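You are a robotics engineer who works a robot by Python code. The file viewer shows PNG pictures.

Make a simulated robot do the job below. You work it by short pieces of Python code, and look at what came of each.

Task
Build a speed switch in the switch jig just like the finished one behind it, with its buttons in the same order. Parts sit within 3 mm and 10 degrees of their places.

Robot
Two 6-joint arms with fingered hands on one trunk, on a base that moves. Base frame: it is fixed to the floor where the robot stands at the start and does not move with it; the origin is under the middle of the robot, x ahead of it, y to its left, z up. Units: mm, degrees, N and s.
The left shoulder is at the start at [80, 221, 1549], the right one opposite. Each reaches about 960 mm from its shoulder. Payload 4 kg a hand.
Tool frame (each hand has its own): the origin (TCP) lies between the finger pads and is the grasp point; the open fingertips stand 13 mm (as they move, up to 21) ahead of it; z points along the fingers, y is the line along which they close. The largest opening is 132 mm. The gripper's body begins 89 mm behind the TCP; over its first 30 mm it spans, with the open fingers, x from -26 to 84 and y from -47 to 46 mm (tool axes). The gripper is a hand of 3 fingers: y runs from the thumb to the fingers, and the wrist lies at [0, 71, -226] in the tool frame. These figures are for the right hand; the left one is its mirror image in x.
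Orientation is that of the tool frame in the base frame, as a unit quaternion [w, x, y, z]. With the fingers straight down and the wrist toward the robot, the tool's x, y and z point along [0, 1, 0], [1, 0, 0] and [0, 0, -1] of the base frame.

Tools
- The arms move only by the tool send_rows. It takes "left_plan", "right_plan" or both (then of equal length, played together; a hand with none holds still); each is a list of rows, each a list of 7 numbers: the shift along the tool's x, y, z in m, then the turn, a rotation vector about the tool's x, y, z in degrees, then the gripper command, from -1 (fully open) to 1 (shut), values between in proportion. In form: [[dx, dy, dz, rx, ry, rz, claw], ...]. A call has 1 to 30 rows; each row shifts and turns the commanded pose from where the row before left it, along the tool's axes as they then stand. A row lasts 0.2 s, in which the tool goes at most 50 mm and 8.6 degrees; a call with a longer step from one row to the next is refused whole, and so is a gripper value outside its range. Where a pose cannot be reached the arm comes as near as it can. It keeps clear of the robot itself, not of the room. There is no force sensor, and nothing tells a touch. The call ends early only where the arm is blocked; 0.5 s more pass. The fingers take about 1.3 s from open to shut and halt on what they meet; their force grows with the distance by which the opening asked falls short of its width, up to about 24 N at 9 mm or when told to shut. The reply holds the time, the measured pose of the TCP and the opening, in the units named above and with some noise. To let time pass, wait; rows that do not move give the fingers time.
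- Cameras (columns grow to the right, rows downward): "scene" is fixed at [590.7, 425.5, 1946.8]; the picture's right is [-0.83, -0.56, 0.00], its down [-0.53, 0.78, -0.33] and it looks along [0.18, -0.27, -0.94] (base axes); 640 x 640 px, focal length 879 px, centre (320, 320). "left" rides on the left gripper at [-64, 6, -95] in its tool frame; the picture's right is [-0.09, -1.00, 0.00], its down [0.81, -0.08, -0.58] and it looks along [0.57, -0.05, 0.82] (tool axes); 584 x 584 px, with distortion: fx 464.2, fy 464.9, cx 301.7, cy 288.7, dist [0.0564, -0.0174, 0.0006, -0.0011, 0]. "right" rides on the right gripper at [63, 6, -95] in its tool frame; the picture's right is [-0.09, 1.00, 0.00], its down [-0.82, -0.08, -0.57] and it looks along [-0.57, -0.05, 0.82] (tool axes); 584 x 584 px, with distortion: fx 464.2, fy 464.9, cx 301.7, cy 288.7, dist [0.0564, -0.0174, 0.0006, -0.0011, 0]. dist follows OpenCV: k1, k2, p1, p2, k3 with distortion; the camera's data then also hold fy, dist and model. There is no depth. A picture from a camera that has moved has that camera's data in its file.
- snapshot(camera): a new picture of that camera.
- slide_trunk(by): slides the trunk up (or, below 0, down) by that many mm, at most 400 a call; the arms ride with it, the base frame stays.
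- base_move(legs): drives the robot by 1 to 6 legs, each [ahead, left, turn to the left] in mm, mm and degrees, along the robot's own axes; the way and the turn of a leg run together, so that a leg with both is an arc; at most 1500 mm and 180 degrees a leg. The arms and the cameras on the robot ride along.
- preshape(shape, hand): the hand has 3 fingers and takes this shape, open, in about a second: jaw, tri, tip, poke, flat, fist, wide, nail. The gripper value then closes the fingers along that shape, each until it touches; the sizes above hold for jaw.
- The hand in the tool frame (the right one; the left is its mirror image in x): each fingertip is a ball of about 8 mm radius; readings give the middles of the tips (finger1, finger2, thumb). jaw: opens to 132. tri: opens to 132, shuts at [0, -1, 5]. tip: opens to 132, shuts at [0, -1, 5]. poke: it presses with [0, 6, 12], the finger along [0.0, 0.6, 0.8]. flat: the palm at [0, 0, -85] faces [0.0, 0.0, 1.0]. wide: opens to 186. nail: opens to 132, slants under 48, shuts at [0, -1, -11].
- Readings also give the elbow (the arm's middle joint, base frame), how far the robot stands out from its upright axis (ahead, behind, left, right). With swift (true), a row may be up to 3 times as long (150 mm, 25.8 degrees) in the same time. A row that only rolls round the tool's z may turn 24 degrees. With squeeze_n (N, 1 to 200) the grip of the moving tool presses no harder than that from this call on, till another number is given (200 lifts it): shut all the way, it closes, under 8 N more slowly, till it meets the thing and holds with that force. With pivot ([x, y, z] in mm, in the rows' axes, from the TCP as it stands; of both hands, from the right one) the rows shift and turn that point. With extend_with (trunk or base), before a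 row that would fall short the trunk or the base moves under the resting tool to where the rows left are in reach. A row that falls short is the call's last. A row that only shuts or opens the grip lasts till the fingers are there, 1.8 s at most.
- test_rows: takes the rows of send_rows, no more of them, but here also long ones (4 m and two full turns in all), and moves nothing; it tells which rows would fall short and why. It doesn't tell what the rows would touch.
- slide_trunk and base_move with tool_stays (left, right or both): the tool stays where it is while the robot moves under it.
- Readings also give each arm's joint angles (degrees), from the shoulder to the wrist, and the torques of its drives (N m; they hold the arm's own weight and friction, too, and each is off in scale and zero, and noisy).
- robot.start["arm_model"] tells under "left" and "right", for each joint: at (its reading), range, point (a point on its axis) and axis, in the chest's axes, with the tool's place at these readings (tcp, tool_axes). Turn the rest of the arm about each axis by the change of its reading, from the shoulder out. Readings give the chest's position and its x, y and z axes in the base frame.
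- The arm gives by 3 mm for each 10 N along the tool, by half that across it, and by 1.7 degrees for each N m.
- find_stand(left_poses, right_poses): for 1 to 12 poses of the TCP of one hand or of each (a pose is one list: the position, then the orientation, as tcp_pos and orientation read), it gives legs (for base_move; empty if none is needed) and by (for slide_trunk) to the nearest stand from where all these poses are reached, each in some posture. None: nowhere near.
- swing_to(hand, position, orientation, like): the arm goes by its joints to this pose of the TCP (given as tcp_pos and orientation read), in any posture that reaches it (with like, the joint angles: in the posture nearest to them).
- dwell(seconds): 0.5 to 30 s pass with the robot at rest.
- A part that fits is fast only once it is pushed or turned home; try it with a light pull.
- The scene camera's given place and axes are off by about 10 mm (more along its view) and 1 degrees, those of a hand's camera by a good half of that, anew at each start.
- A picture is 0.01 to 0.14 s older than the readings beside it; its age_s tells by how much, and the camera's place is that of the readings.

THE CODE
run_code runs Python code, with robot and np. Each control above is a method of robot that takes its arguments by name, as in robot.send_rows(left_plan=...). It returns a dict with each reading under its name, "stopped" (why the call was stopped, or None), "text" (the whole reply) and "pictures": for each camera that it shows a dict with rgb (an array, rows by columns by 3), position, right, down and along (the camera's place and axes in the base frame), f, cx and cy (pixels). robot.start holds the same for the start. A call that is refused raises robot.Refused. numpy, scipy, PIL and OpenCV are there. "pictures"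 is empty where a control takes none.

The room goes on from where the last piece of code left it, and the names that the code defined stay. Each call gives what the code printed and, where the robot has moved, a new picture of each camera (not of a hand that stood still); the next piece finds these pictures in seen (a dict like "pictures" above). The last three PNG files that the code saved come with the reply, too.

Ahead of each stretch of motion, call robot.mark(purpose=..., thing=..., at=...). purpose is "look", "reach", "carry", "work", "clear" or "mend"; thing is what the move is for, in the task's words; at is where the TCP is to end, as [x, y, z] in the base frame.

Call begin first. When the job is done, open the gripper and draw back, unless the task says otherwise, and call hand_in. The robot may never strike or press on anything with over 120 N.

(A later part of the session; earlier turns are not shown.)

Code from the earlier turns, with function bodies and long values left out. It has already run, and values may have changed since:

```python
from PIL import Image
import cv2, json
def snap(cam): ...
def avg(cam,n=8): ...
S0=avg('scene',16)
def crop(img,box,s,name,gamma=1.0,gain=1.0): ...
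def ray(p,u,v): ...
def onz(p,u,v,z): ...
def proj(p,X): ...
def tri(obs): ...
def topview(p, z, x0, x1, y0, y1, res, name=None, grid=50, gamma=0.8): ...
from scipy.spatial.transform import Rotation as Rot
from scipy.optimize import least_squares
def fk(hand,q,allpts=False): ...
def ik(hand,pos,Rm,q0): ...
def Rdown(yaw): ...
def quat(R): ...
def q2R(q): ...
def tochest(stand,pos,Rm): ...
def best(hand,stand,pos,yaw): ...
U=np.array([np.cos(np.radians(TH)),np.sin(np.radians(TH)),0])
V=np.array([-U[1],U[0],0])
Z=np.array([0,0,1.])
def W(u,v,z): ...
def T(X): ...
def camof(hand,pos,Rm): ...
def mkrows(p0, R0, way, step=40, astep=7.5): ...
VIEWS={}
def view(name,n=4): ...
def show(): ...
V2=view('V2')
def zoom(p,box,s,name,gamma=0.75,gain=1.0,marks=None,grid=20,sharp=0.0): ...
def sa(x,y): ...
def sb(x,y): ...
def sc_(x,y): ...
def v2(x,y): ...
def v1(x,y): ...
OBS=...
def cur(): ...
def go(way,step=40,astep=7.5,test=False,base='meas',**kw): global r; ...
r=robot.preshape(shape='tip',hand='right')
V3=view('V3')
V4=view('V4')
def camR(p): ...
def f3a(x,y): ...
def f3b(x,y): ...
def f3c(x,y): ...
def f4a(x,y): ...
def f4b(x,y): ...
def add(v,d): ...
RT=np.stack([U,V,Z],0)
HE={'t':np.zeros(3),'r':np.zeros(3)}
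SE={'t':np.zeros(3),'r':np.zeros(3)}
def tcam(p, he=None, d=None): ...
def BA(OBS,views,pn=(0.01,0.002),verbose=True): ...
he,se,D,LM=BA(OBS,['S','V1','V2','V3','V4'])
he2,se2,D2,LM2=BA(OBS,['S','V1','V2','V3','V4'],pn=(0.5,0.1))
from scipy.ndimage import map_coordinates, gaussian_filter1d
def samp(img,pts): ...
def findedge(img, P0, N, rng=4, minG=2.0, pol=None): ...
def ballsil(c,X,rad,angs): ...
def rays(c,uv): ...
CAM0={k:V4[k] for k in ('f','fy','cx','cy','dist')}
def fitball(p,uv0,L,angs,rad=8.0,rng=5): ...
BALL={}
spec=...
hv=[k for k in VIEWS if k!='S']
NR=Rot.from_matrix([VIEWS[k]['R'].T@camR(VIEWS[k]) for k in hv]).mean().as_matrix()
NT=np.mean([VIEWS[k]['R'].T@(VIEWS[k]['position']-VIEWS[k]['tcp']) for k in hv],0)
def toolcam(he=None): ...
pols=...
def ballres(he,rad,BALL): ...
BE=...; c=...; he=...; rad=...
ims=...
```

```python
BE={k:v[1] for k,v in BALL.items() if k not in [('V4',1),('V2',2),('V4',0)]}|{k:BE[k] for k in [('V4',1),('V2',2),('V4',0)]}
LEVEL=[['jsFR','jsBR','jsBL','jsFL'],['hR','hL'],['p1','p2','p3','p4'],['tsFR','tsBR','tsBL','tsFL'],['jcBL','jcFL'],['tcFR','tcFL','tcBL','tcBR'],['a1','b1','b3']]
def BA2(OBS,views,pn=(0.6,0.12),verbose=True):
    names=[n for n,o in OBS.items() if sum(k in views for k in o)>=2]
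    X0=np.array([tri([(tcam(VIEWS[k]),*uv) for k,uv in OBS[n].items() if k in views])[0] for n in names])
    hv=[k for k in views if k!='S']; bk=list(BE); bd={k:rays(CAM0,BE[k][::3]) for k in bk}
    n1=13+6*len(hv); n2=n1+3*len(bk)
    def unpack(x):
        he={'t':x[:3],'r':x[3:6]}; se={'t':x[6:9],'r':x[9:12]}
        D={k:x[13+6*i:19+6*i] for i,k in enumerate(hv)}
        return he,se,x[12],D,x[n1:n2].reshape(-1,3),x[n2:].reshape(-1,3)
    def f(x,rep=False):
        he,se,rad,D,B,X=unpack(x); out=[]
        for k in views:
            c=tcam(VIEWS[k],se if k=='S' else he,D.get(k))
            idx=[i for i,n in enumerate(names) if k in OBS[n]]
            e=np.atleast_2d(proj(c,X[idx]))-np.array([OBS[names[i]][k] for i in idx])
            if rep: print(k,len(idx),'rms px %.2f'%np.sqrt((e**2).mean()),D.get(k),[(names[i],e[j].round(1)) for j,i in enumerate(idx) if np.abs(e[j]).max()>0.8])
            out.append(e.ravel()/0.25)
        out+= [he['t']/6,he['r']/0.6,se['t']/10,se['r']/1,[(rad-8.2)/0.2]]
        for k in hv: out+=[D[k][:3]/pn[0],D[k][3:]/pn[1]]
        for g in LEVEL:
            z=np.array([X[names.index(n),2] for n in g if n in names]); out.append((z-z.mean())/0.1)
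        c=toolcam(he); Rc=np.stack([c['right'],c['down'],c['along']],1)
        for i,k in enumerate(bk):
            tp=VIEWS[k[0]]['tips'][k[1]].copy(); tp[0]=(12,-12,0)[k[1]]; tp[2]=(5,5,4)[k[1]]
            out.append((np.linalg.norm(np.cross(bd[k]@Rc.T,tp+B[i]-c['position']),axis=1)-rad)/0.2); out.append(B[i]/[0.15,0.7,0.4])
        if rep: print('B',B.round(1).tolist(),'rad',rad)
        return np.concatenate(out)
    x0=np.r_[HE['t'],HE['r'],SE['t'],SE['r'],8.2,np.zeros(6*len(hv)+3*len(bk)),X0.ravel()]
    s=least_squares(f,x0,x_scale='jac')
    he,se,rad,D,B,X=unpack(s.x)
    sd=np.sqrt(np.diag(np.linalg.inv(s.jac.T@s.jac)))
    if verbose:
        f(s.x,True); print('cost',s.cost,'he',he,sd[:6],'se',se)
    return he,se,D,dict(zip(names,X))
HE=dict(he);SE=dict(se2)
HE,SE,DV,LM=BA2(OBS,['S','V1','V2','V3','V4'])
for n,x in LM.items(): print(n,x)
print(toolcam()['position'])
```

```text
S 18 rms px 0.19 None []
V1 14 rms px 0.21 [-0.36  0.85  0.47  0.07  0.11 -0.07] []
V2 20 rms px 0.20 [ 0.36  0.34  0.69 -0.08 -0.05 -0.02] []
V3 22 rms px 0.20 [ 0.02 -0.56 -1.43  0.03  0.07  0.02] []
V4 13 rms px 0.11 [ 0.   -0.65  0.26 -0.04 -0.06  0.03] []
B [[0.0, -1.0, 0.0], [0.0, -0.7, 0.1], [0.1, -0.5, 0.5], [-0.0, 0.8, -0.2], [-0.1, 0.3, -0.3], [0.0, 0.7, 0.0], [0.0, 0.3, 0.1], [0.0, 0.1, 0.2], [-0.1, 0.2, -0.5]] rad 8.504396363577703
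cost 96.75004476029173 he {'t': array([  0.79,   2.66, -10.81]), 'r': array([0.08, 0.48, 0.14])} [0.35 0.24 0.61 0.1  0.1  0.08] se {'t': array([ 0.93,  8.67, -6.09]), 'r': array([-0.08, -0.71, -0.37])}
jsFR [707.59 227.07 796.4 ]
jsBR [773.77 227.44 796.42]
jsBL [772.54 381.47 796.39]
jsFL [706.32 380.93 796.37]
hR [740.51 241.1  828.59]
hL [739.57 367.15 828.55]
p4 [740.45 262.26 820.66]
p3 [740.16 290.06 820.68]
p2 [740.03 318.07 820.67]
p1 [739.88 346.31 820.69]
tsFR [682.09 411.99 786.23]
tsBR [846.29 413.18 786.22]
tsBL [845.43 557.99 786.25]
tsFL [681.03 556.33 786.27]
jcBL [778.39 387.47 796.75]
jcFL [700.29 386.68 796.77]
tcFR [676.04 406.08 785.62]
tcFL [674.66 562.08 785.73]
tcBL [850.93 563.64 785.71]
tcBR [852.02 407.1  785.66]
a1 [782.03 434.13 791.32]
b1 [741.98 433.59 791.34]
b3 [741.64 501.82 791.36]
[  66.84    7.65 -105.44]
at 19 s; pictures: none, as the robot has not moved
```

```python
C={k:tcam(VIEWS[k],None,DV.get(k)) for k in ['S','V1','V2','V3','V4']}
def tr(**o):
    X,e=tri([(C[k],*uv) for k,uv in o.items()]); return X,np.array(e)
def sB(x,y): return (160+x/7-.43,310+y/7-.43)
print('slot4 outer corners')
for a,b in [((340,437),(239,334)),((428,432),(272,324)),((460,660),(293,398)),((376,668),(262,408))]:
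    print(tr(V3=f3a(*a),V2=v2(*b)))
print('slot4 base',onz(C['V3'],*f3a(346,421),796.7),onz(C['V3'],*f3a(428,416),796.7))
print('slot1 base',onz(C['V3'],*f3b(283,438),796.7),onz(C['V3'],*f3b(348,434),796.7))
for z in (801.7,802.7,803.7): print(z,onz(C['V3'],*f3b(278,476),z),onz(C['V3'],*f3b(349,471),z),onz(C['V3'],*f3b(366,614),z),onz(C['V3'],*f3b(301,619),z))
print('contacts')
for a,b in [((674,192),(1123,320)),((680,315),(1124,374)),((694,546),(1122,478)),((695,646),(1122,528)),((708,834),(1120,624)),((720,1153),(1121,800))]:
    print(tr(V4=f4b(*a),V3=f3c(*b)))
print('rivet',tr(V4=f4b(673,222),V3=f3c(1117,317)))
print('plunger tips')
for a,b,s in [((270,478),(870,466),(735,460)),((414,745),(944,596),(640,592)),((250,1058),(823,758),(414,636))]:
    print(tr(V4=f4b(*a),V3=f3c(*b),S=sB(*s)))
print('pl4',tr(V4=(170,364),V3=f3c(532,742),S=sB(313,433)))
print('springs',tr(V4=f4b(166,745),V3=f3c(768,555),S=sB(515,546)),tr(V4=f4b(547,815),V3=f3c(1011,588),S=sB(578,738)),tr(V3=f3c(547,508),S=sB(472,380)),tr(V4=f4b(248,1098),S=sB(308,714)))
zoom(V4,(30,190,150,320),8,'a.png',sharp=1)
zoom(V2,(460,345,530,465),8,'b.png',sharp=1)
zoom(S0,(215,380,305,455),12,'c.png',sharp=1,grid=10);
```

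```text
slot4 outer corners
(array([761.09, 253.21, 804.85]), array([0.19, 0.19]))
(array([754.14, 253.61, 804.09]), array([0.21, 0.21]))
(array([753.8 , 271.1 , 805.59]), array([0.24, 0.24]))
(array([760.65, 270.76, 806.64]), array([0.09, 0.09]))
slot4 base [761.2  253.62 796.7 ] [754.4  253.83 796.7 ]
slot1 base [760.19 337.63 796.7 ] [753.39 337.78 796.7 ]
801.7 [760.7  339.11 801.7 ] [753.36 339.18 801.7 ] [753.44 357.33 801.7 ] [760.46 357.33 801.7 ]
802.7 [760.58 338.48 802.7 ] [753.28 338.56 802.7 ] [753.36 356.62 802.7 ] [760.34 356.62 802.7 ]
803.7 [760.46 337.86 803.7 ] [753.2  337.94 803.7 ] [753.28 355.91 803.7 ] [760.22 355.91 803.7 ]
contacts
(array([702.32, 427.26, 811.86]), array([0.21, 0.21]))
(array([702.04, 438.58, 811.26]), array([0.08, 0.08]))
(array([701.53, 463.07, 809.09]), array([0.16, 0.16]))
(array([701.63, 473.85, 809.45]), array([0.03, 0.03]))
(array([701.32, 496.92, 809.22]), array([0.23, 0.23]))
(array([701.33, 539.27, 812.05]), array([0.03, 0.03]))
rivet (array([702.18, 432.31, 806.74]), array([0.26, 0.26]))
plunger tips
(array([737.29, 447.65, 816.64]), array([0.13, 0.2 , 0.33]))
(array([728.16, 477.46, 816.4 ]), array([0.08, 0.17, 0.23]))
(array([748.46, 515.77, 816.43]), array([0.41, 0.2 , 0.29]))
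pl4 (array([792.57, 506.66, 816.15]), array([0.67, 0.59, 0.27]))
springs (array([754.64, 488.83, 799.02]), array([0.43, 0.34, 0.28])) (array([717.02, 502.35, 798.05]), array([0.23, 0.2 , 0.35])) (array([787.06, 475.29, 798.5 ]), array([0.15, 0.15])) (array([753.64, 539.74, 798.44]), array([0.02, 0.02]))
at 19 s; pictures: a.png, b.png, c.png
```

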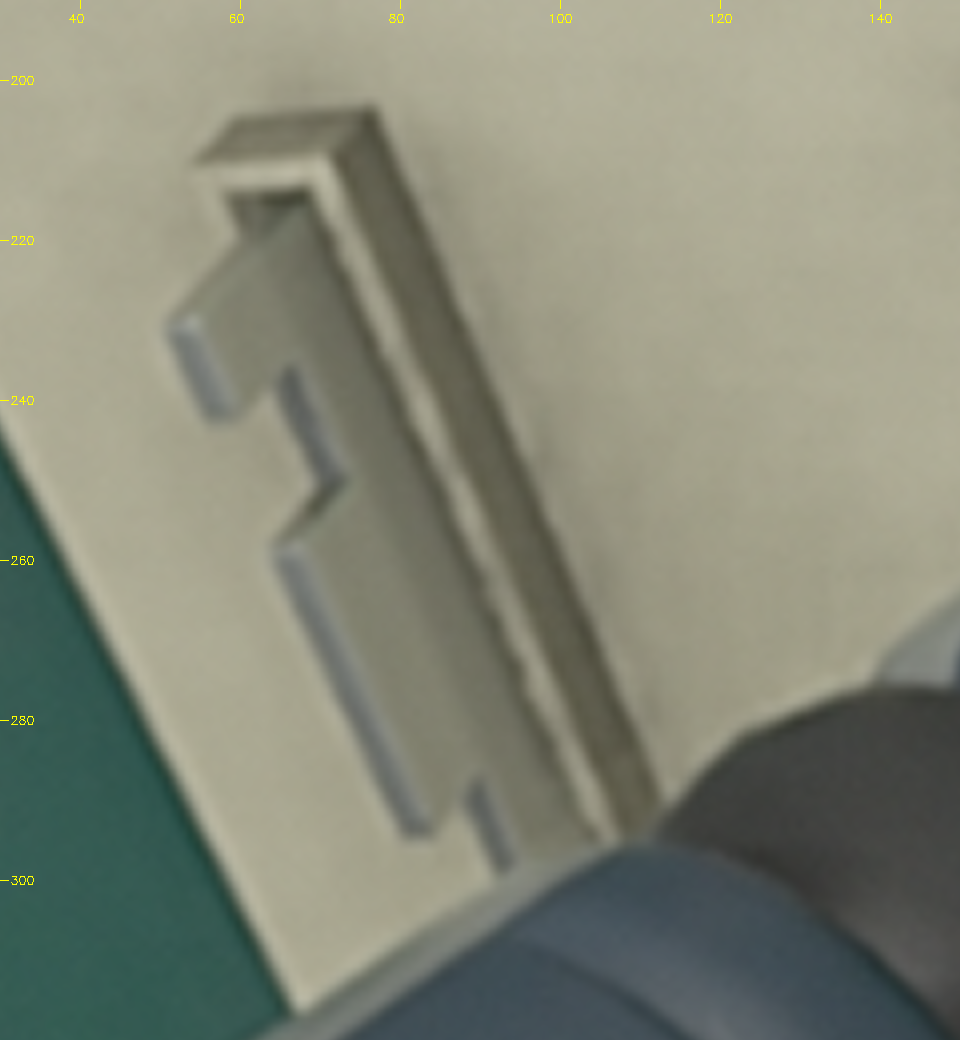

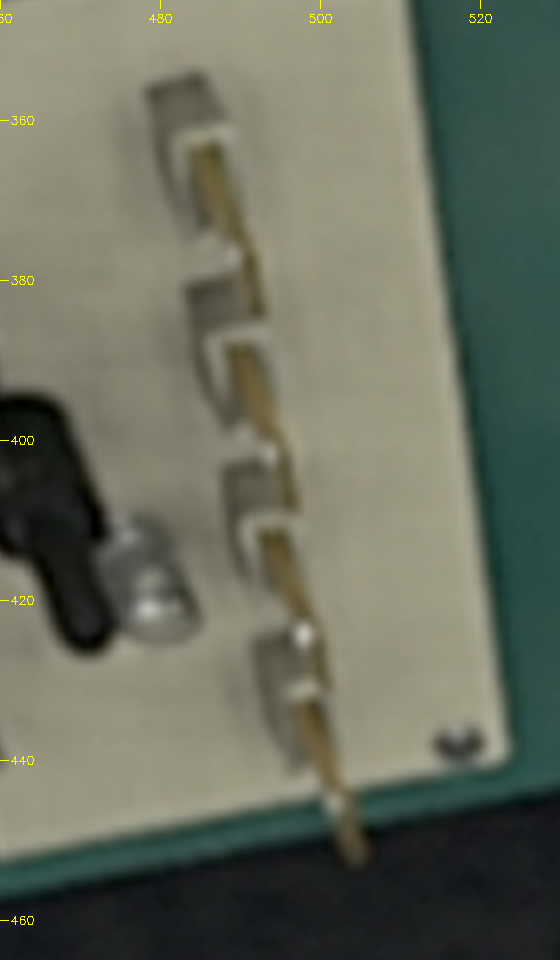

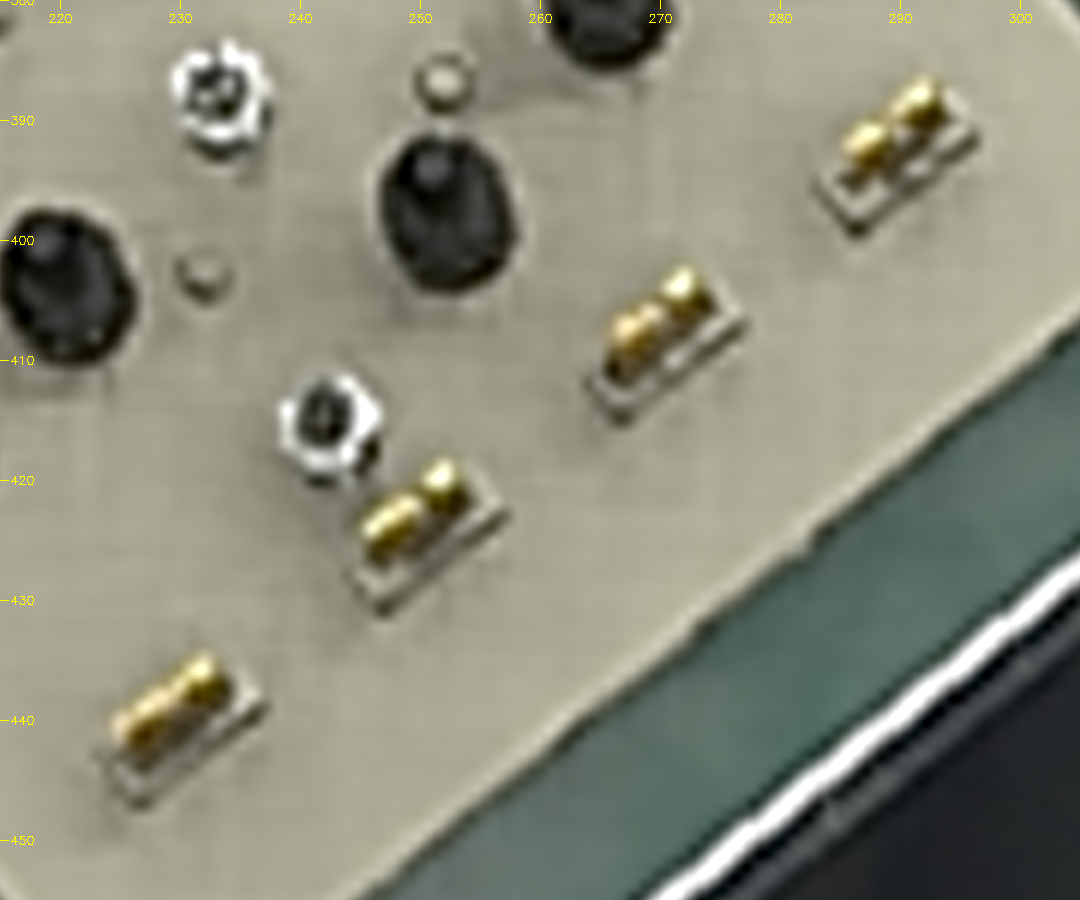

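```python
tc=toolcam()
def onx(uv,x):
    o,d=ray(tc,*uv); return o+d*(x-o[0])/d[0]
print('V4 thumb joints',onx((147,308),0),onx((22,385),0),' caps f1',onx((462,204),21.5),onx((585,280),23))
print('V4 f1 disc extents',onx((426,208),21),onx((501,210),21))
print('V3 thumb joints',onx((98,314),0),'cap',onx((523,203),21.5))
print('V2 thumb joint',onx((22,303),0))
# plunger and spring sizes
for z in (785.7,):
    print('pl1 base near edge',onz(C['V4'],*f4b(283,240),z),'pl2',onz(C['V4'],*f4b(415,503),z),'pl3',onz(C['V4'],*f4b(268,816),z))
def circ(ctr,rad,z,n=40):
    a=np.linspace(0,2*np.pi,n+1); return np.stack([ctr[0]+rad*np.cos(a),ctr[1]+rad*np.sin(a),np.full(n+1,z)],1)
PL=[(737.3,447.7),(728.2,477.5),(748.5,515.8),(792.6,506.7)]
SP=[(754.6,488.8),(717.0,502.3),(787.1,475.3),(753.6,539.7)]
ZT=785.7
def plm(c,p,z0=ZT): return [proj(c,circ(p,7,z0)),proj(c,circ(p,7,z0+15)),proj(c,circ(p,3.5,z0+15)),proj(c,circ(p,3.5,z0+31))]
def spm(c,p,z0=ZT): return [proj(c,circ(p,4.5,z0)),proj(c,circ(p,4.5,z0+13))]
def rect(u0,u1,v0,v1,z): return np.array([[u0,v0,z],[u1,v0,z],[u1,v1,z],[u0,v1,z],[u0,v0,z]])
def plate(u,v,z0,w=12,h=26): return np.array([[u,v-w/2,z0],[u,v-w/2,z0+h],[u,v+w/2,z0+h],[u,v+w/2,z0],[u,v-w/2,z0]])
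CT=[(702.0,433.2),(701.7,467.2),(701.4,501.2),(701.1,535.2)]
for k,box,s,nm in [('V4',(150,160,410,400),4.5,'a.png'),('V3',(230,345,410,510),6,'b.png')]:
    c=C[k]; zoom(c,box,s,nm,sharp=1,gamma=0.55,marks=sum([plm(c,p) for p in PL]+[spm(c,p) for p in SP],[])+[proj(c,plate(*p,ZT)) for p in CT])
```

```text
V4 thumb joints [  0.   -36.09 -13.09] [  0.   -55.53 -36.56]  caps f1 [ 21.5   38.55 -14.01] [ 23.    47.44 -46.32]
V4 f1 disc extents [ 21.    31.18 -13.38] [ 21.    45.52 -17.33]
V3 thumb joints [  0.   -47.97 -13.99] cap [ 21.5   50.29 -16.07]
V2 thumb joint [  0.   -70.36  -6.58]
pl1 base near edge [736.86 440.57 785.7 ] pl2 [727.52 470.44 785.7 ] pl3 [747.85 509.32 785.7 ]
at 19 s; pictures: a.png, b.png
```

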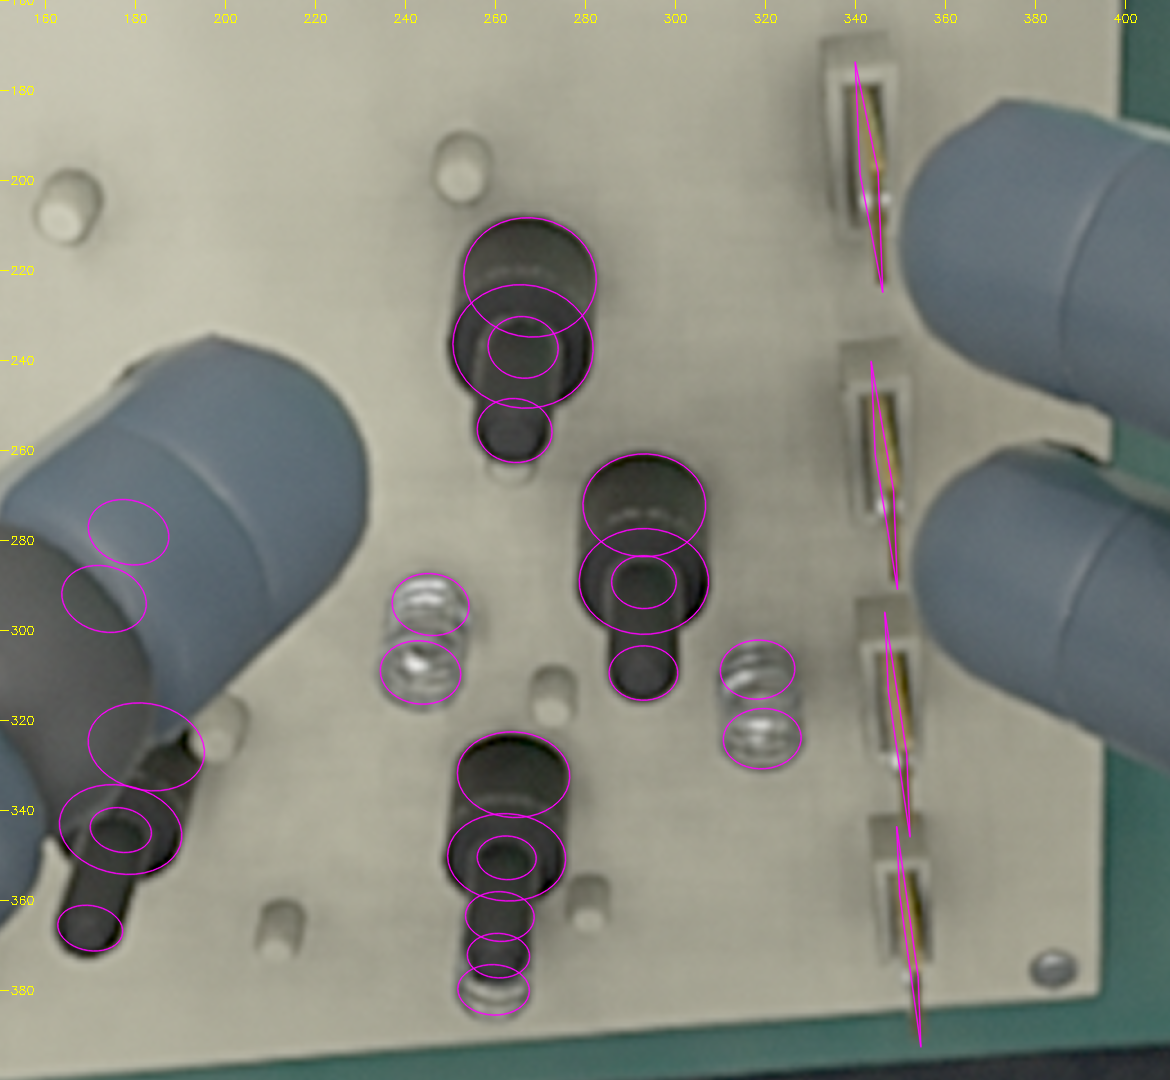

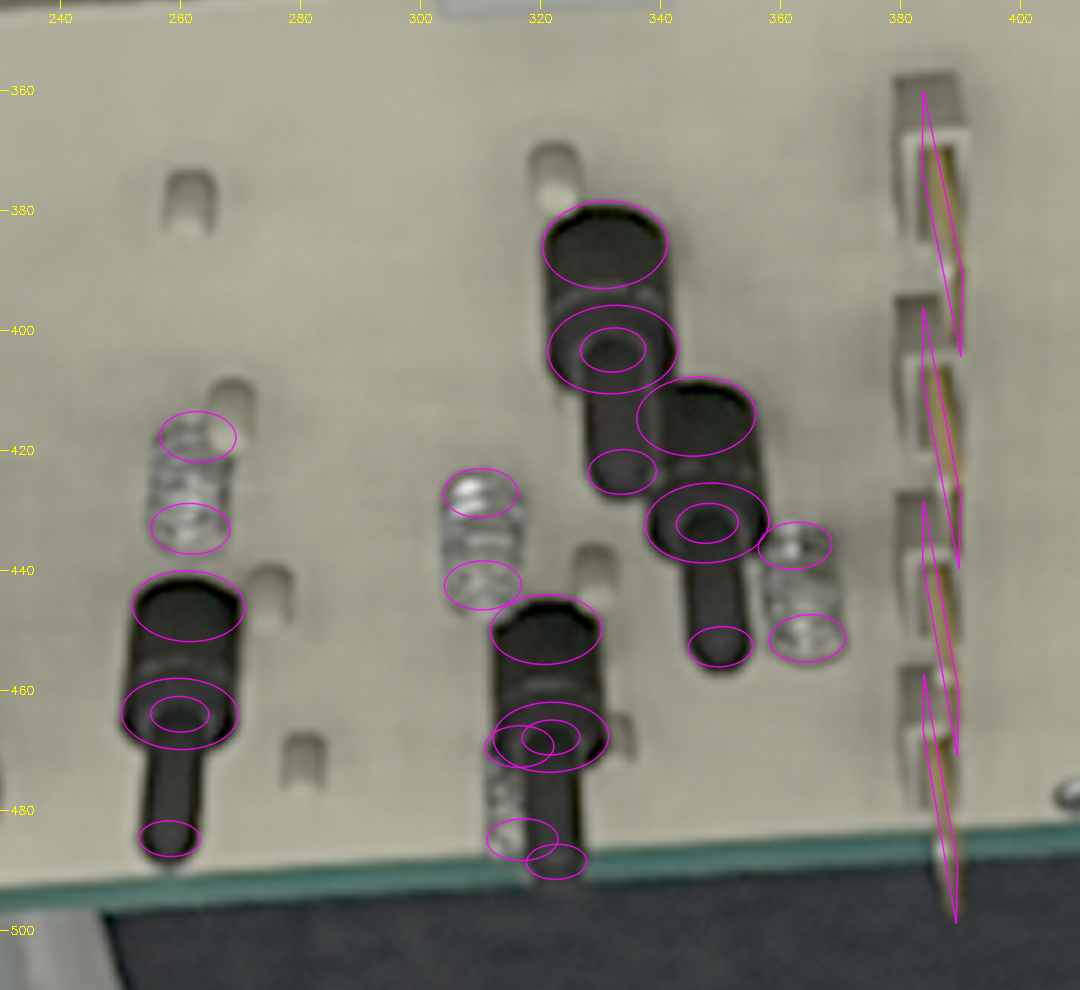

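```python
J0=np.array([740.1,304.2,0]); JA=np.radians(0.42); RJ=Rot.from_euler('z',JA).as_matrix()
def J(x): return np.asarray(x,float)@RJ.T+J0
def Ji(x): return (np.asarray(x,float)-J0)@RJ
c=C['V3']
print('pillarR',[Ji(onz(c,*f3a(*p),828.6)) for p in [(425,212),(717,176),(445,409),(730,377)]])
print('pillarL',[Ji(onz(C['V4'],*f4a(*p),828.6)) for p in [(320,102),(588,74),(354,287),(615,261)]])
print('pocket',[Ji(onz(c,*p,796.7)) for p in [f3a(234,150),f3a(912,73),f3b(275,720),f3b(737,683)]])
print('slot4 top',[Ji(onz(c,*f3a(*p),803.7)) for p in [(340,437),(428,432),(460,660),(376,668)]])
print('slot4 in',[Ji(onz(c,*f3a(*p),803.7)) for p in [(360,457),(408,453),(438,645),(391,648)]])
print('slot2 top',[Ji(onz(c,*f3b(*p),803.7)) for p in [(240,227),(316,221),(335,386),(264,392)]])
print('bar slot',[Ji(onz(c,*p,803.7)) for p in [f3a(754,334),f3a(855,327),f3b(622,616),f3b(693,612)]])
print('bar slot in',[Ji(onz(c,*p,803.7)) for p in [f3a(777,352),f3a(839,349),f3b(636,603),f3b(679,600)]])
print('hole',[Ji(onz(c,*f3a(*p),828.6)) for p in [(535,297),(621,297),(577,247),(578,345)]])
print('post bases',[Ji(onz(c,*p,796.7)) for p in [f3a(603,471),f3a(637,801),f3b(461,230),f3b(486,470)]])
def jr(a0,a1,b0,b1,z): return J(rect(a0,a1,b0,b1,z))
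mk=[jr(-39,39,-83,83,796.7),jr(-11,11,-70,-56,828.6),jr(-11,11,56,70,828.6)]
for b in (-42,-14,14,42): mk+=[J(circ((0,b),3,796.7)),J(circ((0,b),3,818.2)),J(circ((0,b),1.5,820.7))]
zoom(c,(230,80,380,310),6,'a.png',sharp=1,marks=[proj(c,m) for m in mk])
zoom(c,(230,80,380,310),6,'b.png',sharp=1.5,gamma=1.2,gain=1.5);
```

```text
pillarR [array([  9.56, -69.11, 828.6 ]), array([ -9.95, -69.3 , 828.6 ]), array([  9.94, -57.08, 828.6 ]), array([-10.01, -57.17, 828.6 ])]
pillarL [array([  9.44,  57.05, 828.6 ]), array([-10.17,  57.1 , 828.6 ]), array([ 10.01,  69.18, 828.6 ]), array([-10.13,  69.25, 828.6 ])]
pocket [array([ 26.12, -70.59, 796.7 ]), array([-26.34, -70.58, 796.7 ]), array([ 26.04,  70.26, 796.7 ]), array([-26.28,  70.29, 796.7 ])]
slot4 top [array([ 20.58, -50.98, 803.7 ]), array([ 13.5 , -50.69, 803.7 ]), array([ 13.4 , -32.74, 803.7 ]), array([ 20.59, -32.77, 803.7 ])]
slot4 in [array([ 19.22, -49.36, 803.7 ]), array([ 15.33, -49.29, 803.7 ]), array([ 15.08, -34.15, 803.7 ]), array([ 19.06, -34.29, 803.7 ])]
slot2 top [array([ 20.56,   5.52, 803.7 ]), array([ 13.31,   5.61, 803.7 ]), array([ 13.61,  23.62, 803.7 ]), array([ 20.71,  23.6 , 803.7 ])]
bar slot [array([-12.95, -55.2 , 803.7 ]), array([-20.84, -54.89, 803.7 ]), array([-13.51,  54.62, 803.7 ]), array([-21.04,  54.86, 803.7 ])]
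bar slot in [array([-14.67, -53.75, 803.7 ]), array([-19.54, -53.47, 803.7 ]), array([-15.06,  53.08, 803.7 ]), array([-19.6 ,  53.15, 803.7 ])]
hole [array([  2.87, -63.4 , 828.6 ]), array([ -2.96, -62.84, 828.6 ]), array([ -0.3, -66.1, 828.6]), array([  0.27, -60.2 , 828.6 ])]
post bases [array([ -0.04, -44.87, 796.7 ]), array([ -0.33, -16.66, 796.7 ]), array([ -0.15,  11.38, 796.7 ]), array([ -0.43,  39.33, 796.7 ])]
at 19 s; pictures: a.png, b.png
```

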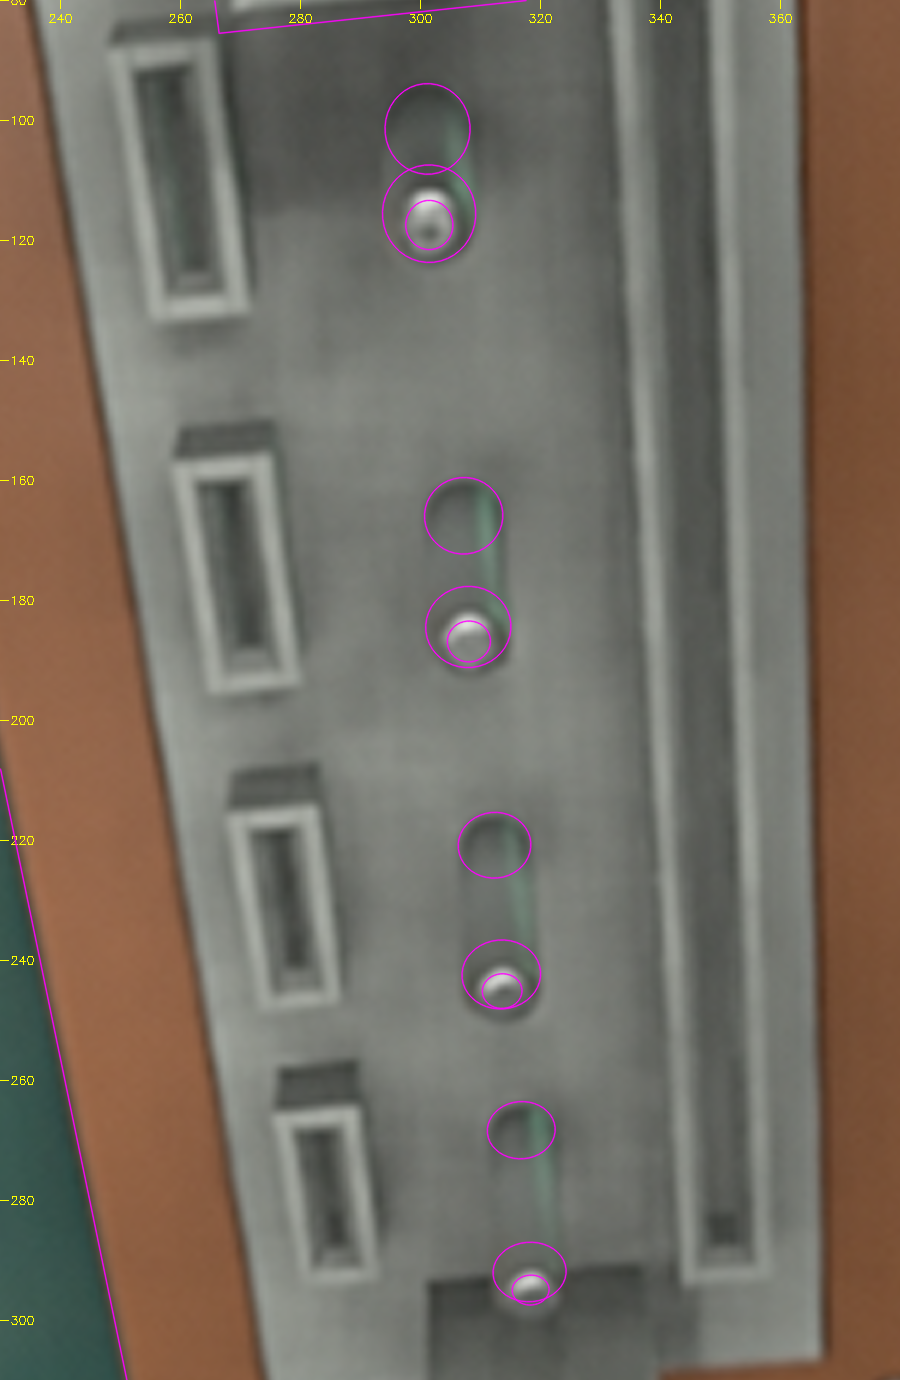

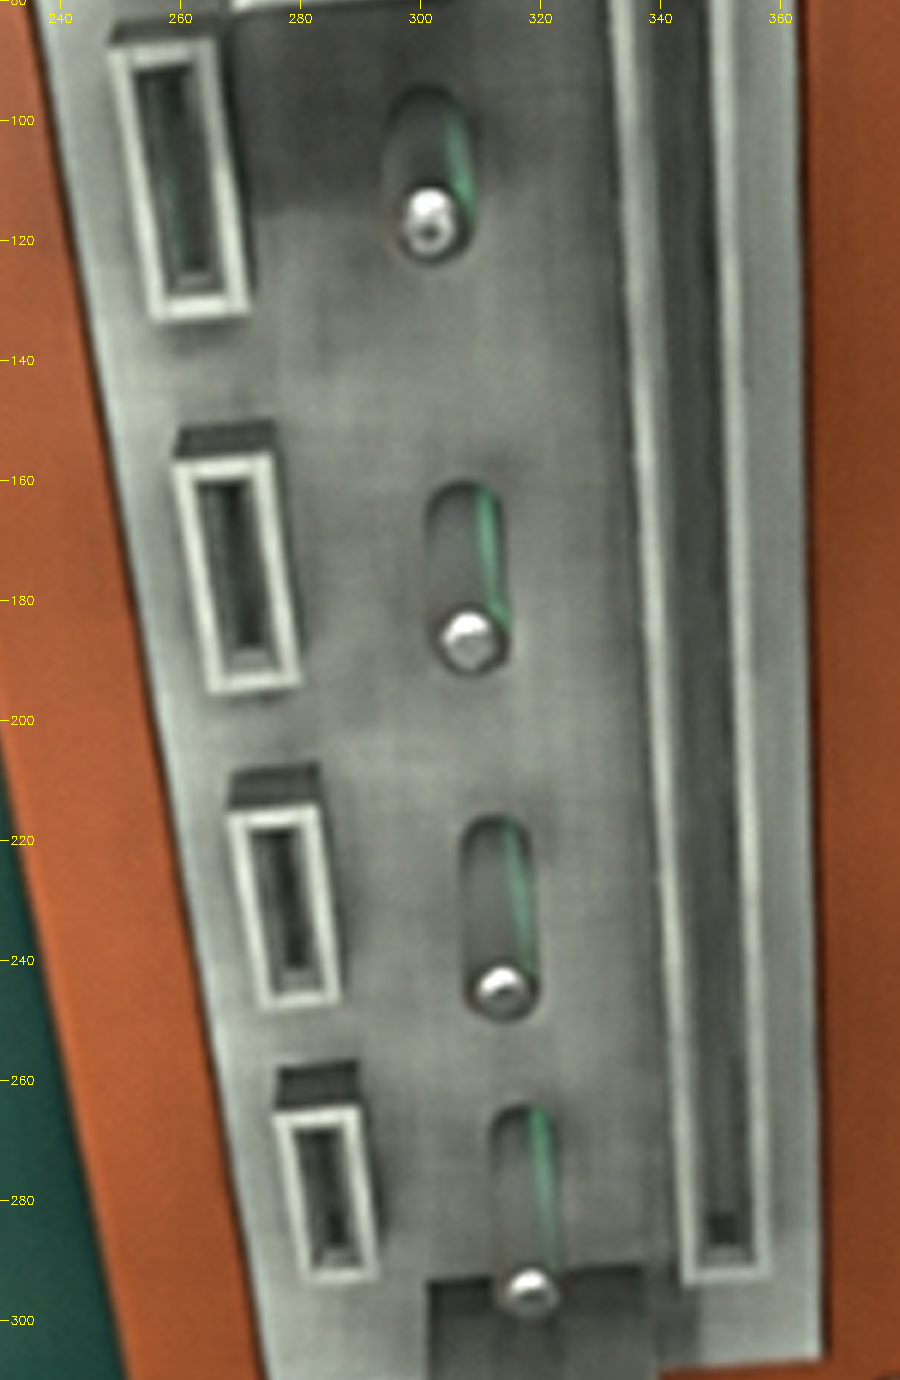

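```python
ZB=796.7
T0=np.array([763.15,484.75,0]); TA=np.radians(0.42); RTR=Rot.from_euler('z',TA).as_matrix()
def TR(x): return np.asarray(x,float)@RTR.T+T0
EDG=[]  # points, tangents, outward normals, polarity (outside minus inside), group
def addrect(F,a0,a1,b0,b1,z,pol,g,sides='abcd',stepmm=2.5,pols=None):
    P_=rect(a0,a1,b0,b1,z); ctr=P_[:4].mean(0)
    for i,s in enumerate('abcd'):  # a: b0 side (near the camera at yaw 163), b: a1 side, c: b1 side, d: a0 side
        if s not in sides: continue
        p,q=P_[i],P_[i+1]; L=np.linalg.norm(q-p); t=(q-p)/L; n=np.array([t[1],-t[0],0])
        for x in np.linspace(1.2,L-1.2,max(2,int(L/stepmm))):
            X=p+t*x; EDG.append((F(X),F(X+t)-F(X),F(X+n)-F(X),pol,g+s))
def addcirc(F,a,b,rad,z,pol,g,n=16):
    for an in np.arange(n)*2*np.pi/n:
        nn=np.array([np.cos(an),np.sin(an),0]); t=np.array([-nn[1],nn[0],0]); X=np.array([a,b,z])+rad*nn
        EDG.append((F(X),F(X+t)-F(X),F(X+nn)-F(X),pol,g))
def buildE():
    EDG.clear()
    addrect(J,-39,39,-83,83,ZB,(-1,-.5,-.2),'jig')
    addrect(J,-26.2,26.2,-70.3,70.3,ZB,(0,-.7,-1),'pocket')
    for b in (-63,63): addcirc(J,0,b,2.95,828.6,(1,1,1),'hole%d'%b)
    for a in (-33,33):
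        for b in (-77,77): addcirc(J,a,b,3.5,ZB+.3,(0,-.6,-1),'js%d%d'%(a,b))
    for b in (-42,-14,14,42): addrect(J,13.4,20.6,b-9,b+9,804.7,(-1,-1,-1),'slot%d'%b,stepmm=2)
    addrect(J,-20.9,-13.1,-55,55,803.7,(-1,-1,-1),'barslot')
    addrect(TR,-88,88,-78.2,78.2,ZT,(-1,-1,-1),'tray')
    for a in (-82,82):
        for b in (-72.2,72.2): addcirc(TR,a,b,3.5,ZT+.3,(1,1,.3),'ts%d%d'%(a,b))
    global EP,ET,EN,EPOL,EG
    EP,ET,EN,EPOL=[np.array([e[i] for e in EDG],float) for i in range(4)]; EG=np.array([e[4] for e in EDG])
buildE()
def fingerchain(tip,thumb):
    # tip, distal joint, middle joint (tool frame)
    y=abs(tip[1]); s=-1 if thumb else 1
    a=np.radians(np.interp(y,[8,24.5,40.3,75],[42,35,26,-10])); L=23.0
    j1=np.array([tip[0],s*(y+L*np.sin(a)),tip[2]-L*np.cos(a)])
    j2=np.array([tip[0],s*np.interp(y,[8,24.5,40,75],[40,48,54,62]),np.interp(y,[8,24.5,40,75],[-46,-46,-48,-50])])
    j3=np.array([tip[0],s*32,-92.])
    return np.array([tip,j1,j2,j3],float)
def handspheres(tips,dens=6):
    S_=[];Rr=[]
    for i,t in enumerate(tips):
        ch=fingerchain(np.array(t,float),i==2); rr=[8.4,9.3,11.5,12]
        for k in range(3):
            for s in np.linspace(0,1,dens*(2 if k==0 else 1),endpoint=False): S_.append(ch[k]*(1-s)+ch[k+1]*s); Rr.append(rr[k]*(1-s)+rr[k+1]*s)
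    return np.array(S_),np.array(Rr)
def handmask(tips,extra=2.5):
    c=toolcam(); m=np.zeros((584,584),np.uint8); S_,Rr=handspheres(tips)
    for X,rr in zip(S_,Rr):
        d=X-c['position']
        if d@c['along']<25 or d@c['along']/np.linalg.norm(d)<0.55: continue
        s=ballsil(c,X,rr+extra,np.arange(0,360,20))
        if np.abs(s).max()<3000: cv2.fillConvexPoly(m,s.round().astype(np.int32),1)
    return m
def boxhit(o,P_,lo,hi):
    d=P_-o; d=np.where(np.abs(d)<1e-9,1e-9,d); t1=(lo-o)/d; t2=(hi-o)/d
    return np.minimum(t1,t2).max(1)<np.minimum(np.maximum(t1,t2).min(1),0.985)
OCC=[((-10.5,-69.5,ZB),(10.5,-56.5,828.6)),((-10.5,56.5,ZB),(10.5,69.5,828.6))]
def measure(p,c,mask,rng,use=None):
    uv=proj(c,EP); fr=(EP-c['position'])@c['along']/np.linalg.norm(EP-c['position'],axis=1)>0.7
    vis=fr&(uv>8).all(1)&(uv<575).all(1)
    if use is not None: vis&=use
    iu=np.clip(uv.round().astype(int),0,583); vis&=mask[iu[:,1],iu[:,0]]==0
    for lo,hi in OCC: vis&=~boxhit(Ji(c['position']),Ji(EP),np.array(lo),np.array(hi))
    # skip outer plate edges whose side wall faces the camera at a shallow angle (two close edges)
    dv=c['position']-EP; f=(dv*EN).sum(1)/dv[:,2]
    wall=np.array([g.startswith(('jig','tray','slot','barslot')) for g in EG]); vis&=~(wall&(f>0.0)&(f<0.3))
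    idx=np.where(vis)[0]
    t=proj(c,EP[idx]+ET[idx]*0.2)-uv[idx]; t/=np.linalg.norm(t,axis=1)[:,None]; n=np.stack([t[:,1],-t[:,0]],1)
    n*=np.sign(((proj(c,EP[idx]+EN[idx]*0.2)-uv[idx])*n).sum(1))[:,None]
    o=np.zeros(len(idx));ok=np.zeros(len(idx),bool)
    for pol in {tuple(x) for x in EPOL[idx]}:
        s=(EPOL[idx]==pol).all(1); o[s],_,ok[s]=findedge(p['rgb'],uv[idx][s],n[s],rng,3.0,pol)
    return idx[ok],(uv[idx]+o[:,None]*n)[ok],n[ok]
def track(p,d0=None,pn=(0.8,0.12),use=None,verbose=True):
    mask=handmask(p['tips']); d=np.zeros(6) if d0 is None else d0.copy()
    for rng in (7,3.5,2.2):
        idx,E,n=measure(p,tcam(p,None,d),mask,rng,use)
        cnt={g:(EG[idx]==g).sum() for g in set(EG[idx])}; w=np.array([min(1,np.sqrt(6/cnt[g])) for g in EG[idx]])
        def f(d):
            e=((proj(tcam(p,None,d),EP[idx])-E)*n).sum(1); s=0.5 if rng<3 else 1.0
            return np.r_[w*np.sign(e)*np.sqrt(np.log1p((e/s)**2))*s/0.5,d[:3]/pn[0],d[3:]/pn[1]]
        s=least_squares(f,d+1e-4); d=s.x
    c=tcam(p,None,d); e=((proj(c,EP[idx])-E)*n).sum(1)
    p['d']=d; p['cam']=c; p['fit']=(idx,E,e)
    tcm=toolcam(); Rw=np.stack([c['right'],c['down'],c['along']],1)@np.stack([tcm['right'],tcm['down'],tcm['along']],1).T
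    p['TR']=Rw; p['TP']=c['position']-Rw@tcm['position']
    if verbose: print('track n',len(idx),'mad %.2f'%np.median(np.abs(e)),'d',d,'TCP',p['TP'],'sd',np.sqrt(np.diag(np.linalg.inv(s.jac.T@s.jac)))[:3])
    return p
for k in ('V2','V3','V4'):
    p=track(VIEWS[k]); idx,E,e=p['fit']; print(DV[k],{str(g):round(float(-np.median(e[EG[idx]==g])),2) for g in sorted(set(EG[idx]))})
def showfit(p,name,marks=[]):
    im=zoom(p,(0,0,584,584),2,None,marks=list(p['fit'][1])+marks,grid=50); 
    cs,_=cv2.findContours(cv2.resize(handmask(p['tips'],0),None,fx=2,fy=2,interpolation=0),cv2.RETR_LIST,cv2.CHAIN_APPROX_NONE); cv2.drawContours(im,cs,-1,(255,255,0),1); Image.fromarray(im).save(name)
showfit(V3,'a.png');showfit(V4,'b.png')
```

```text
track n 836 mad 0.29 d [ 1.07  0.12 -0.16  0.02  0.    0.07] TCP [789.22 152.25 999.26] sd [0.38 0.21 0.47]
[ 0.36  0.34  0.69 -0.08 -0.05 -0.02] {'barslota': 0.02, 'barslotc': 0.5, 'barslotd': 0.58, 'hole-63': -0.46, 'hole63': -0.56, 'jiga': 0.33, 'jigb': 0.19, 'jigc': -0.16, 'jigd': -0.07, 'js-33-77': -0.58, 'js-3377': 0.56, 'js33-77': -1.01, 'js3377': 0.01, 'pocketa': -0.62, 'pocketb': -0.41, 'pocketc': -0.0, 'pocketd': -0.49, 'slot-14a': 0.07, 'slot-14c': 0.74, 'slot-14d': 0.07, 'slot-42a': 0.03, 'slot-42c': 0.9, 'slot-42d': 0.01, 'slot14a': 0.2, 'slot14c': 0.82, 'slot14d': 0.29, 'slot42a': 0.12, 'slot42c': 0.92, 'slot42d': 0.29, 'traya': 0.26, 'trayb': 0.22, 'trayc': -0.08, 'trayd': -0.13, 'ts-82-72': -0.33, 'ts-8272': -0.32, 'ts82-72': 0.12, 'ts8272': -0.46}
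track n 776 mad 0.25 d [ 0.25 -0.32 -0.81 -0.09  0.09  0.11] TCP [744.94 279.94 899.21] sd [0.21 0.12 0.2 ]
[ 0.02 -0.56 -1.43  0.03  0.07  0.02] {'barslotc': 0.5, 'barslotd': 0.4, 'hole-63': 0.07, 'hole63': -0.37, 'jigb': -0.13, 'jigc': -0.32, 'jigd': 0.23, 'js-3377': -0.71, 'js33-77': -1.91, 'js3377': -0.82, 'pocketa': -0.28, 'pocketb': -0.64, 'pocketc': -0.21, 'pocketd': -0.39, 'slot-14a': 0.08, 'slot-14b': 0.11, 'slot-14c': 0.12, 'slot-42b': 0.14, 'slot-42c': -0.05, 'slot14a': -0.07, 'slot14b': -0.01, 'slot14c': 0.33, 'slot42a': -0.0, 'slot42b': -0.04, 'slot42c': 0.58, 'traya': 0.19, 'trayb': 0.35, 'trayc': -0.08, 'trayd': -0.07, 'ts-82-72': -0.23, 'ts-8272': -0.46, 'ts82-72': 0.42, 'ts8272': -0.22}
track n 264 mad 0.29 d [ 0.59 -0.47  0.1  -0.04  0.12  0.14] TCP [721.83 414.89 879.71] sd [0.21 0.2  0.23]
[ 0.   -0.65  0.26 -0.04 -0.06  0.03] {'hole63': -0.12, 'jigb': -1.11, 'jigc': 0.09, 'jigd': 0.3, 'js-3377': -1.47, 'js3377': -1.21, 'pocketb': -1.31, 'pocketc': -0.84, 'pocketd': -0.53, 'trayb': 0.1, 'trayc': -0.15, 'trayd': 0.05, 'ts-82-72': 0.37, 'ts-8272': 0.04, 'ts82-72': -0.42}
at 19 s; pictures: a.png, b.png
```

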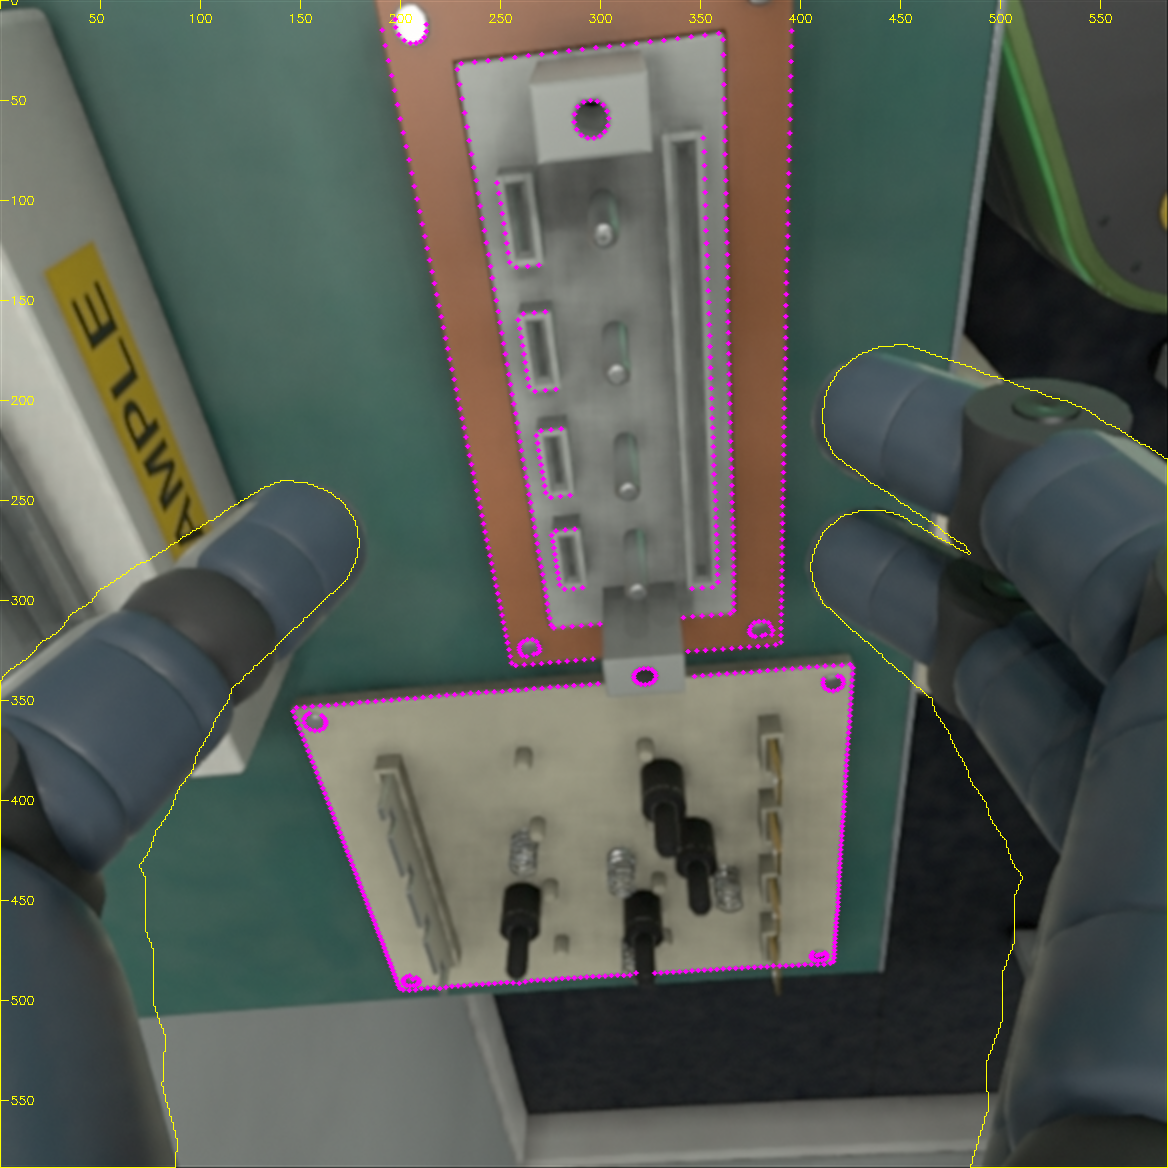

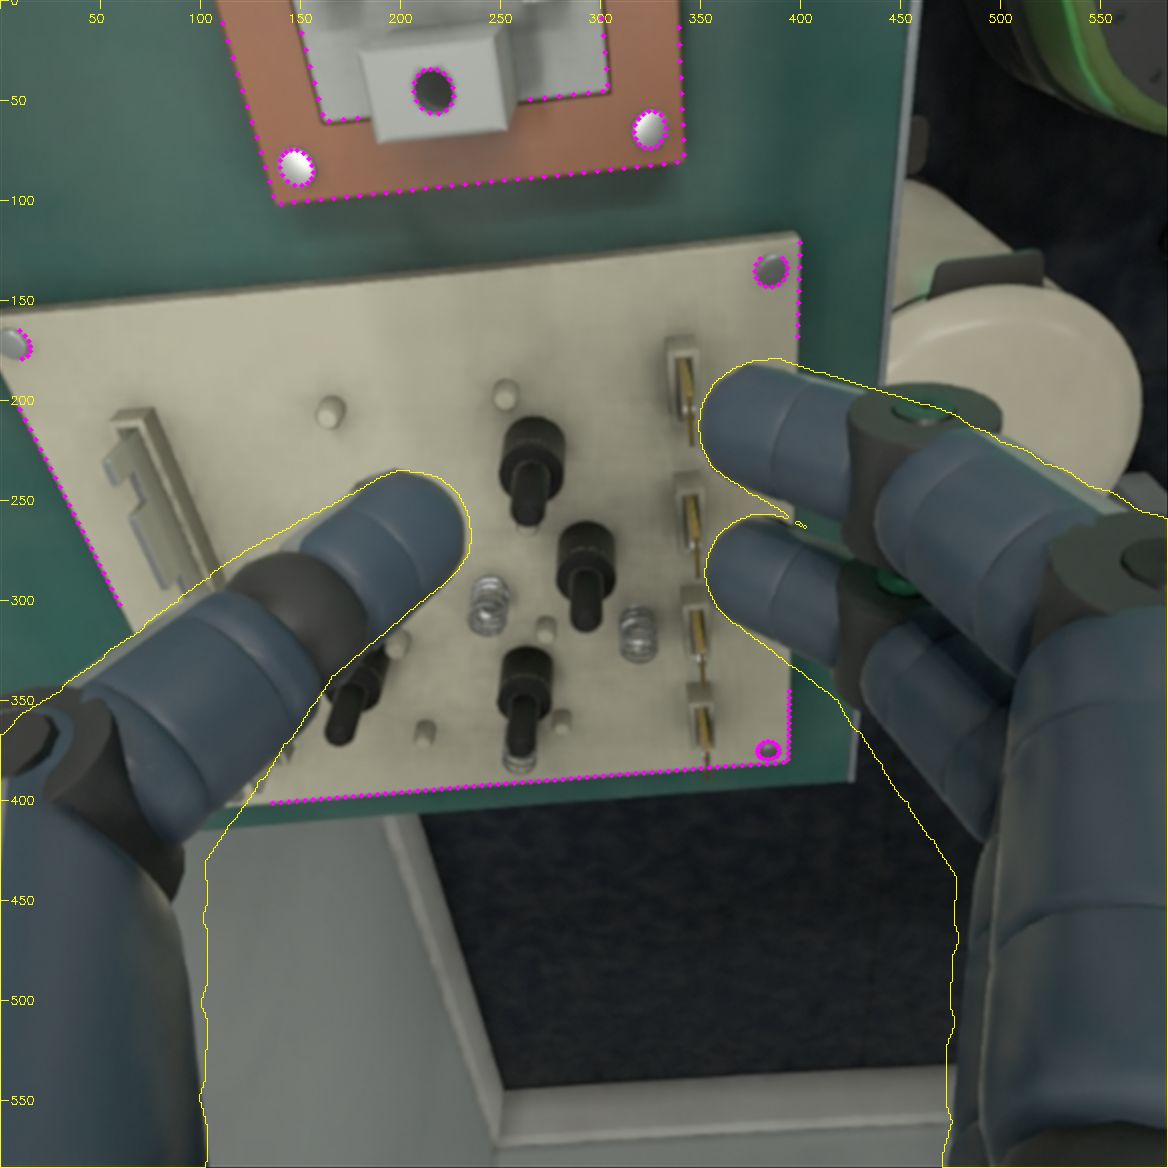

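```python
def buildE():
    EDG.clear()
    addrect(J,-39,39,-83,83,ZB,(-1,-.5,-.2),'jig')
    addrect(J,-25.95,25.95,-70.05,70.05,ZB,(0,-.7,-1),'pocket')
    for b in (-63,63): addcirc(J,0,b,2.85,828.6,(1,1,1),'hole%d'%b)
    for a in (-33,33):
        for b in (-77,77): addcirc(J,a,b,3.1,ZB+.3,(0,-.6,-1),'js%d%d'%(a,b))
    for b in (-42,-14,14,42): addrect(J,13.4,20.6,b-9.1,b+9.1,804.7,(-1,-1,-1),'slot%d'%b,stepmm=2)
    addrect(J,-21.0,-13.0,-55.1,55.1,803.7,(-1,-1,-1),'barslot')
    addrect(TR,-88,88,-78.2,78.2,ZT,(-1,-1,-1),'tray')
    for a in (-82,82):
        for b in (-72.2,72.2): addcirc(TR,a,b,3.4,ZT+.3,(1,1,.3),'ts%d%d'%(a,b))
    global EP,ET,EN,EPOL,EG
    EP,ET,EN,EPOL=[np.array([e[i] for e in EDG],float) for i in range(4)]; EG=np.array([e[4] for e in EDG])
buildE()
for k in ('V3','V4'): track(VIEWS[k])
def Rt(yaw,tx=0,ty=0):
    # tool orientation in table frame; yaw measured in the table frame (180 = thumb away from the robot); tilts about tool x, y
    return Rdown(yaw)@Rot.from_euler('xy',[tx,ty],degrees=True).as_matrix()
EST={'p':V4['TP'].copy(),'R':V4['TR'].copy(),'g':0.5}
def claw(w): return float(np.clip(1-2*w/132.,-1,1))
NV=[4]
def look(n=3,**kw):
    NV[0]+=1; p=view('V%d'%NV[0],n); track(p,**kw)
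    dp=p['TP']-EST['p']; dr=np.degrees(Rot.from_matrix(p['TR']@EST['R'].T).as_rotvec())
    print('V%d'%NV[0],'vs aim',dp,dr)
    EST['p'],EST['R']=p['TP'].copy(),p['TR'].copy(); return p
def mv(way,step=40,astep=7.5,test=False,**kw):
    global r
    rows=mkrows(EST['p'],EST['R'],way,step,astep)
    if test:
        print(len(rows),robot.test_rows(right_plan=rows)['text']); return
    assert len(rows)<=30,len(rows)
    r=robot.send_rows(right_plan=rows,**kw)
    EST['p'],EST['R'],EST['g']=np.array(way[-1][0],float),way[-1][1].copy(),way[-1][2]
    show()
    if r['stopped']: print(r['text'])
def grip(g,n=1,**kw):
    global r
    r=robot.send_rows(right_plan=[[0,0,0,0,0,0,float(g)]]*n,**kw); EST['g']=g; show()
def mark(purpose,thing,at): robot.mark(purpose=purpose,thing=thing,at=[round(float(x),1) for x in W(*at)])
RA=Rt(180.42)
mark('reach','first contact',(702.8,433.2,813.3))
mv([((702.8,433.2,850),RA,claw(12)),((702.8,433.2,830),RA,claw(12),20)])
p=look()
showfit(p,'a.png',[proj(p['cam'],plate(*q,ZT)) for q in CT])
zoom(p,(200,150,420,400),4.5,'b.png',sharp=1,marks=[proj(p['cam'],plate(*q,ZT)) for q in CT[:1]]);
```

```text
track n 776 mad 0.23 d [ 0.31 -0.33 -1.3  -0.03  0.11  0.09] TCP [744.98 280.04 898.78] sd [0.2  0.12 0.19]
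track n 265 mad 0.29 d [ 0.79 -0.56  0.17 -0.04  0.15  0.14] TCP [721.97 414.79 879.78] sd [0.21 0.18 0.21]
t 19.7 stop None uvz [704.5  433.03 829.7 ] yaw 164.0 zdir [  0.18  -0.14 -57.3 ] w 17.0 [[12.0, 15.5, 5.2], [-12.0, 15.6, 5.4], [0.4, -15.6, 4.1]] q [-29.7, 6.4, 0.0, 102.5, -32.4, -84.4, -128.5] tq [3.4, 11.12, 1.73, 6.2, -0.74, 0.57, 0.22] chest [292.4, 175.5, 1347.8]
track n 176 mad 0.26 d [-0.94 -0.22  0.04 -0.15  0.05  0.14] TCP [703.13 431.59 829.16] sd [0.26 0.15 0.22]
V5 vs aim [ 0.33 -1.61 -0.84] [-0.38 -0.05  0.07]
at 20 s; pictures: scene, right, a.png, b.png
```

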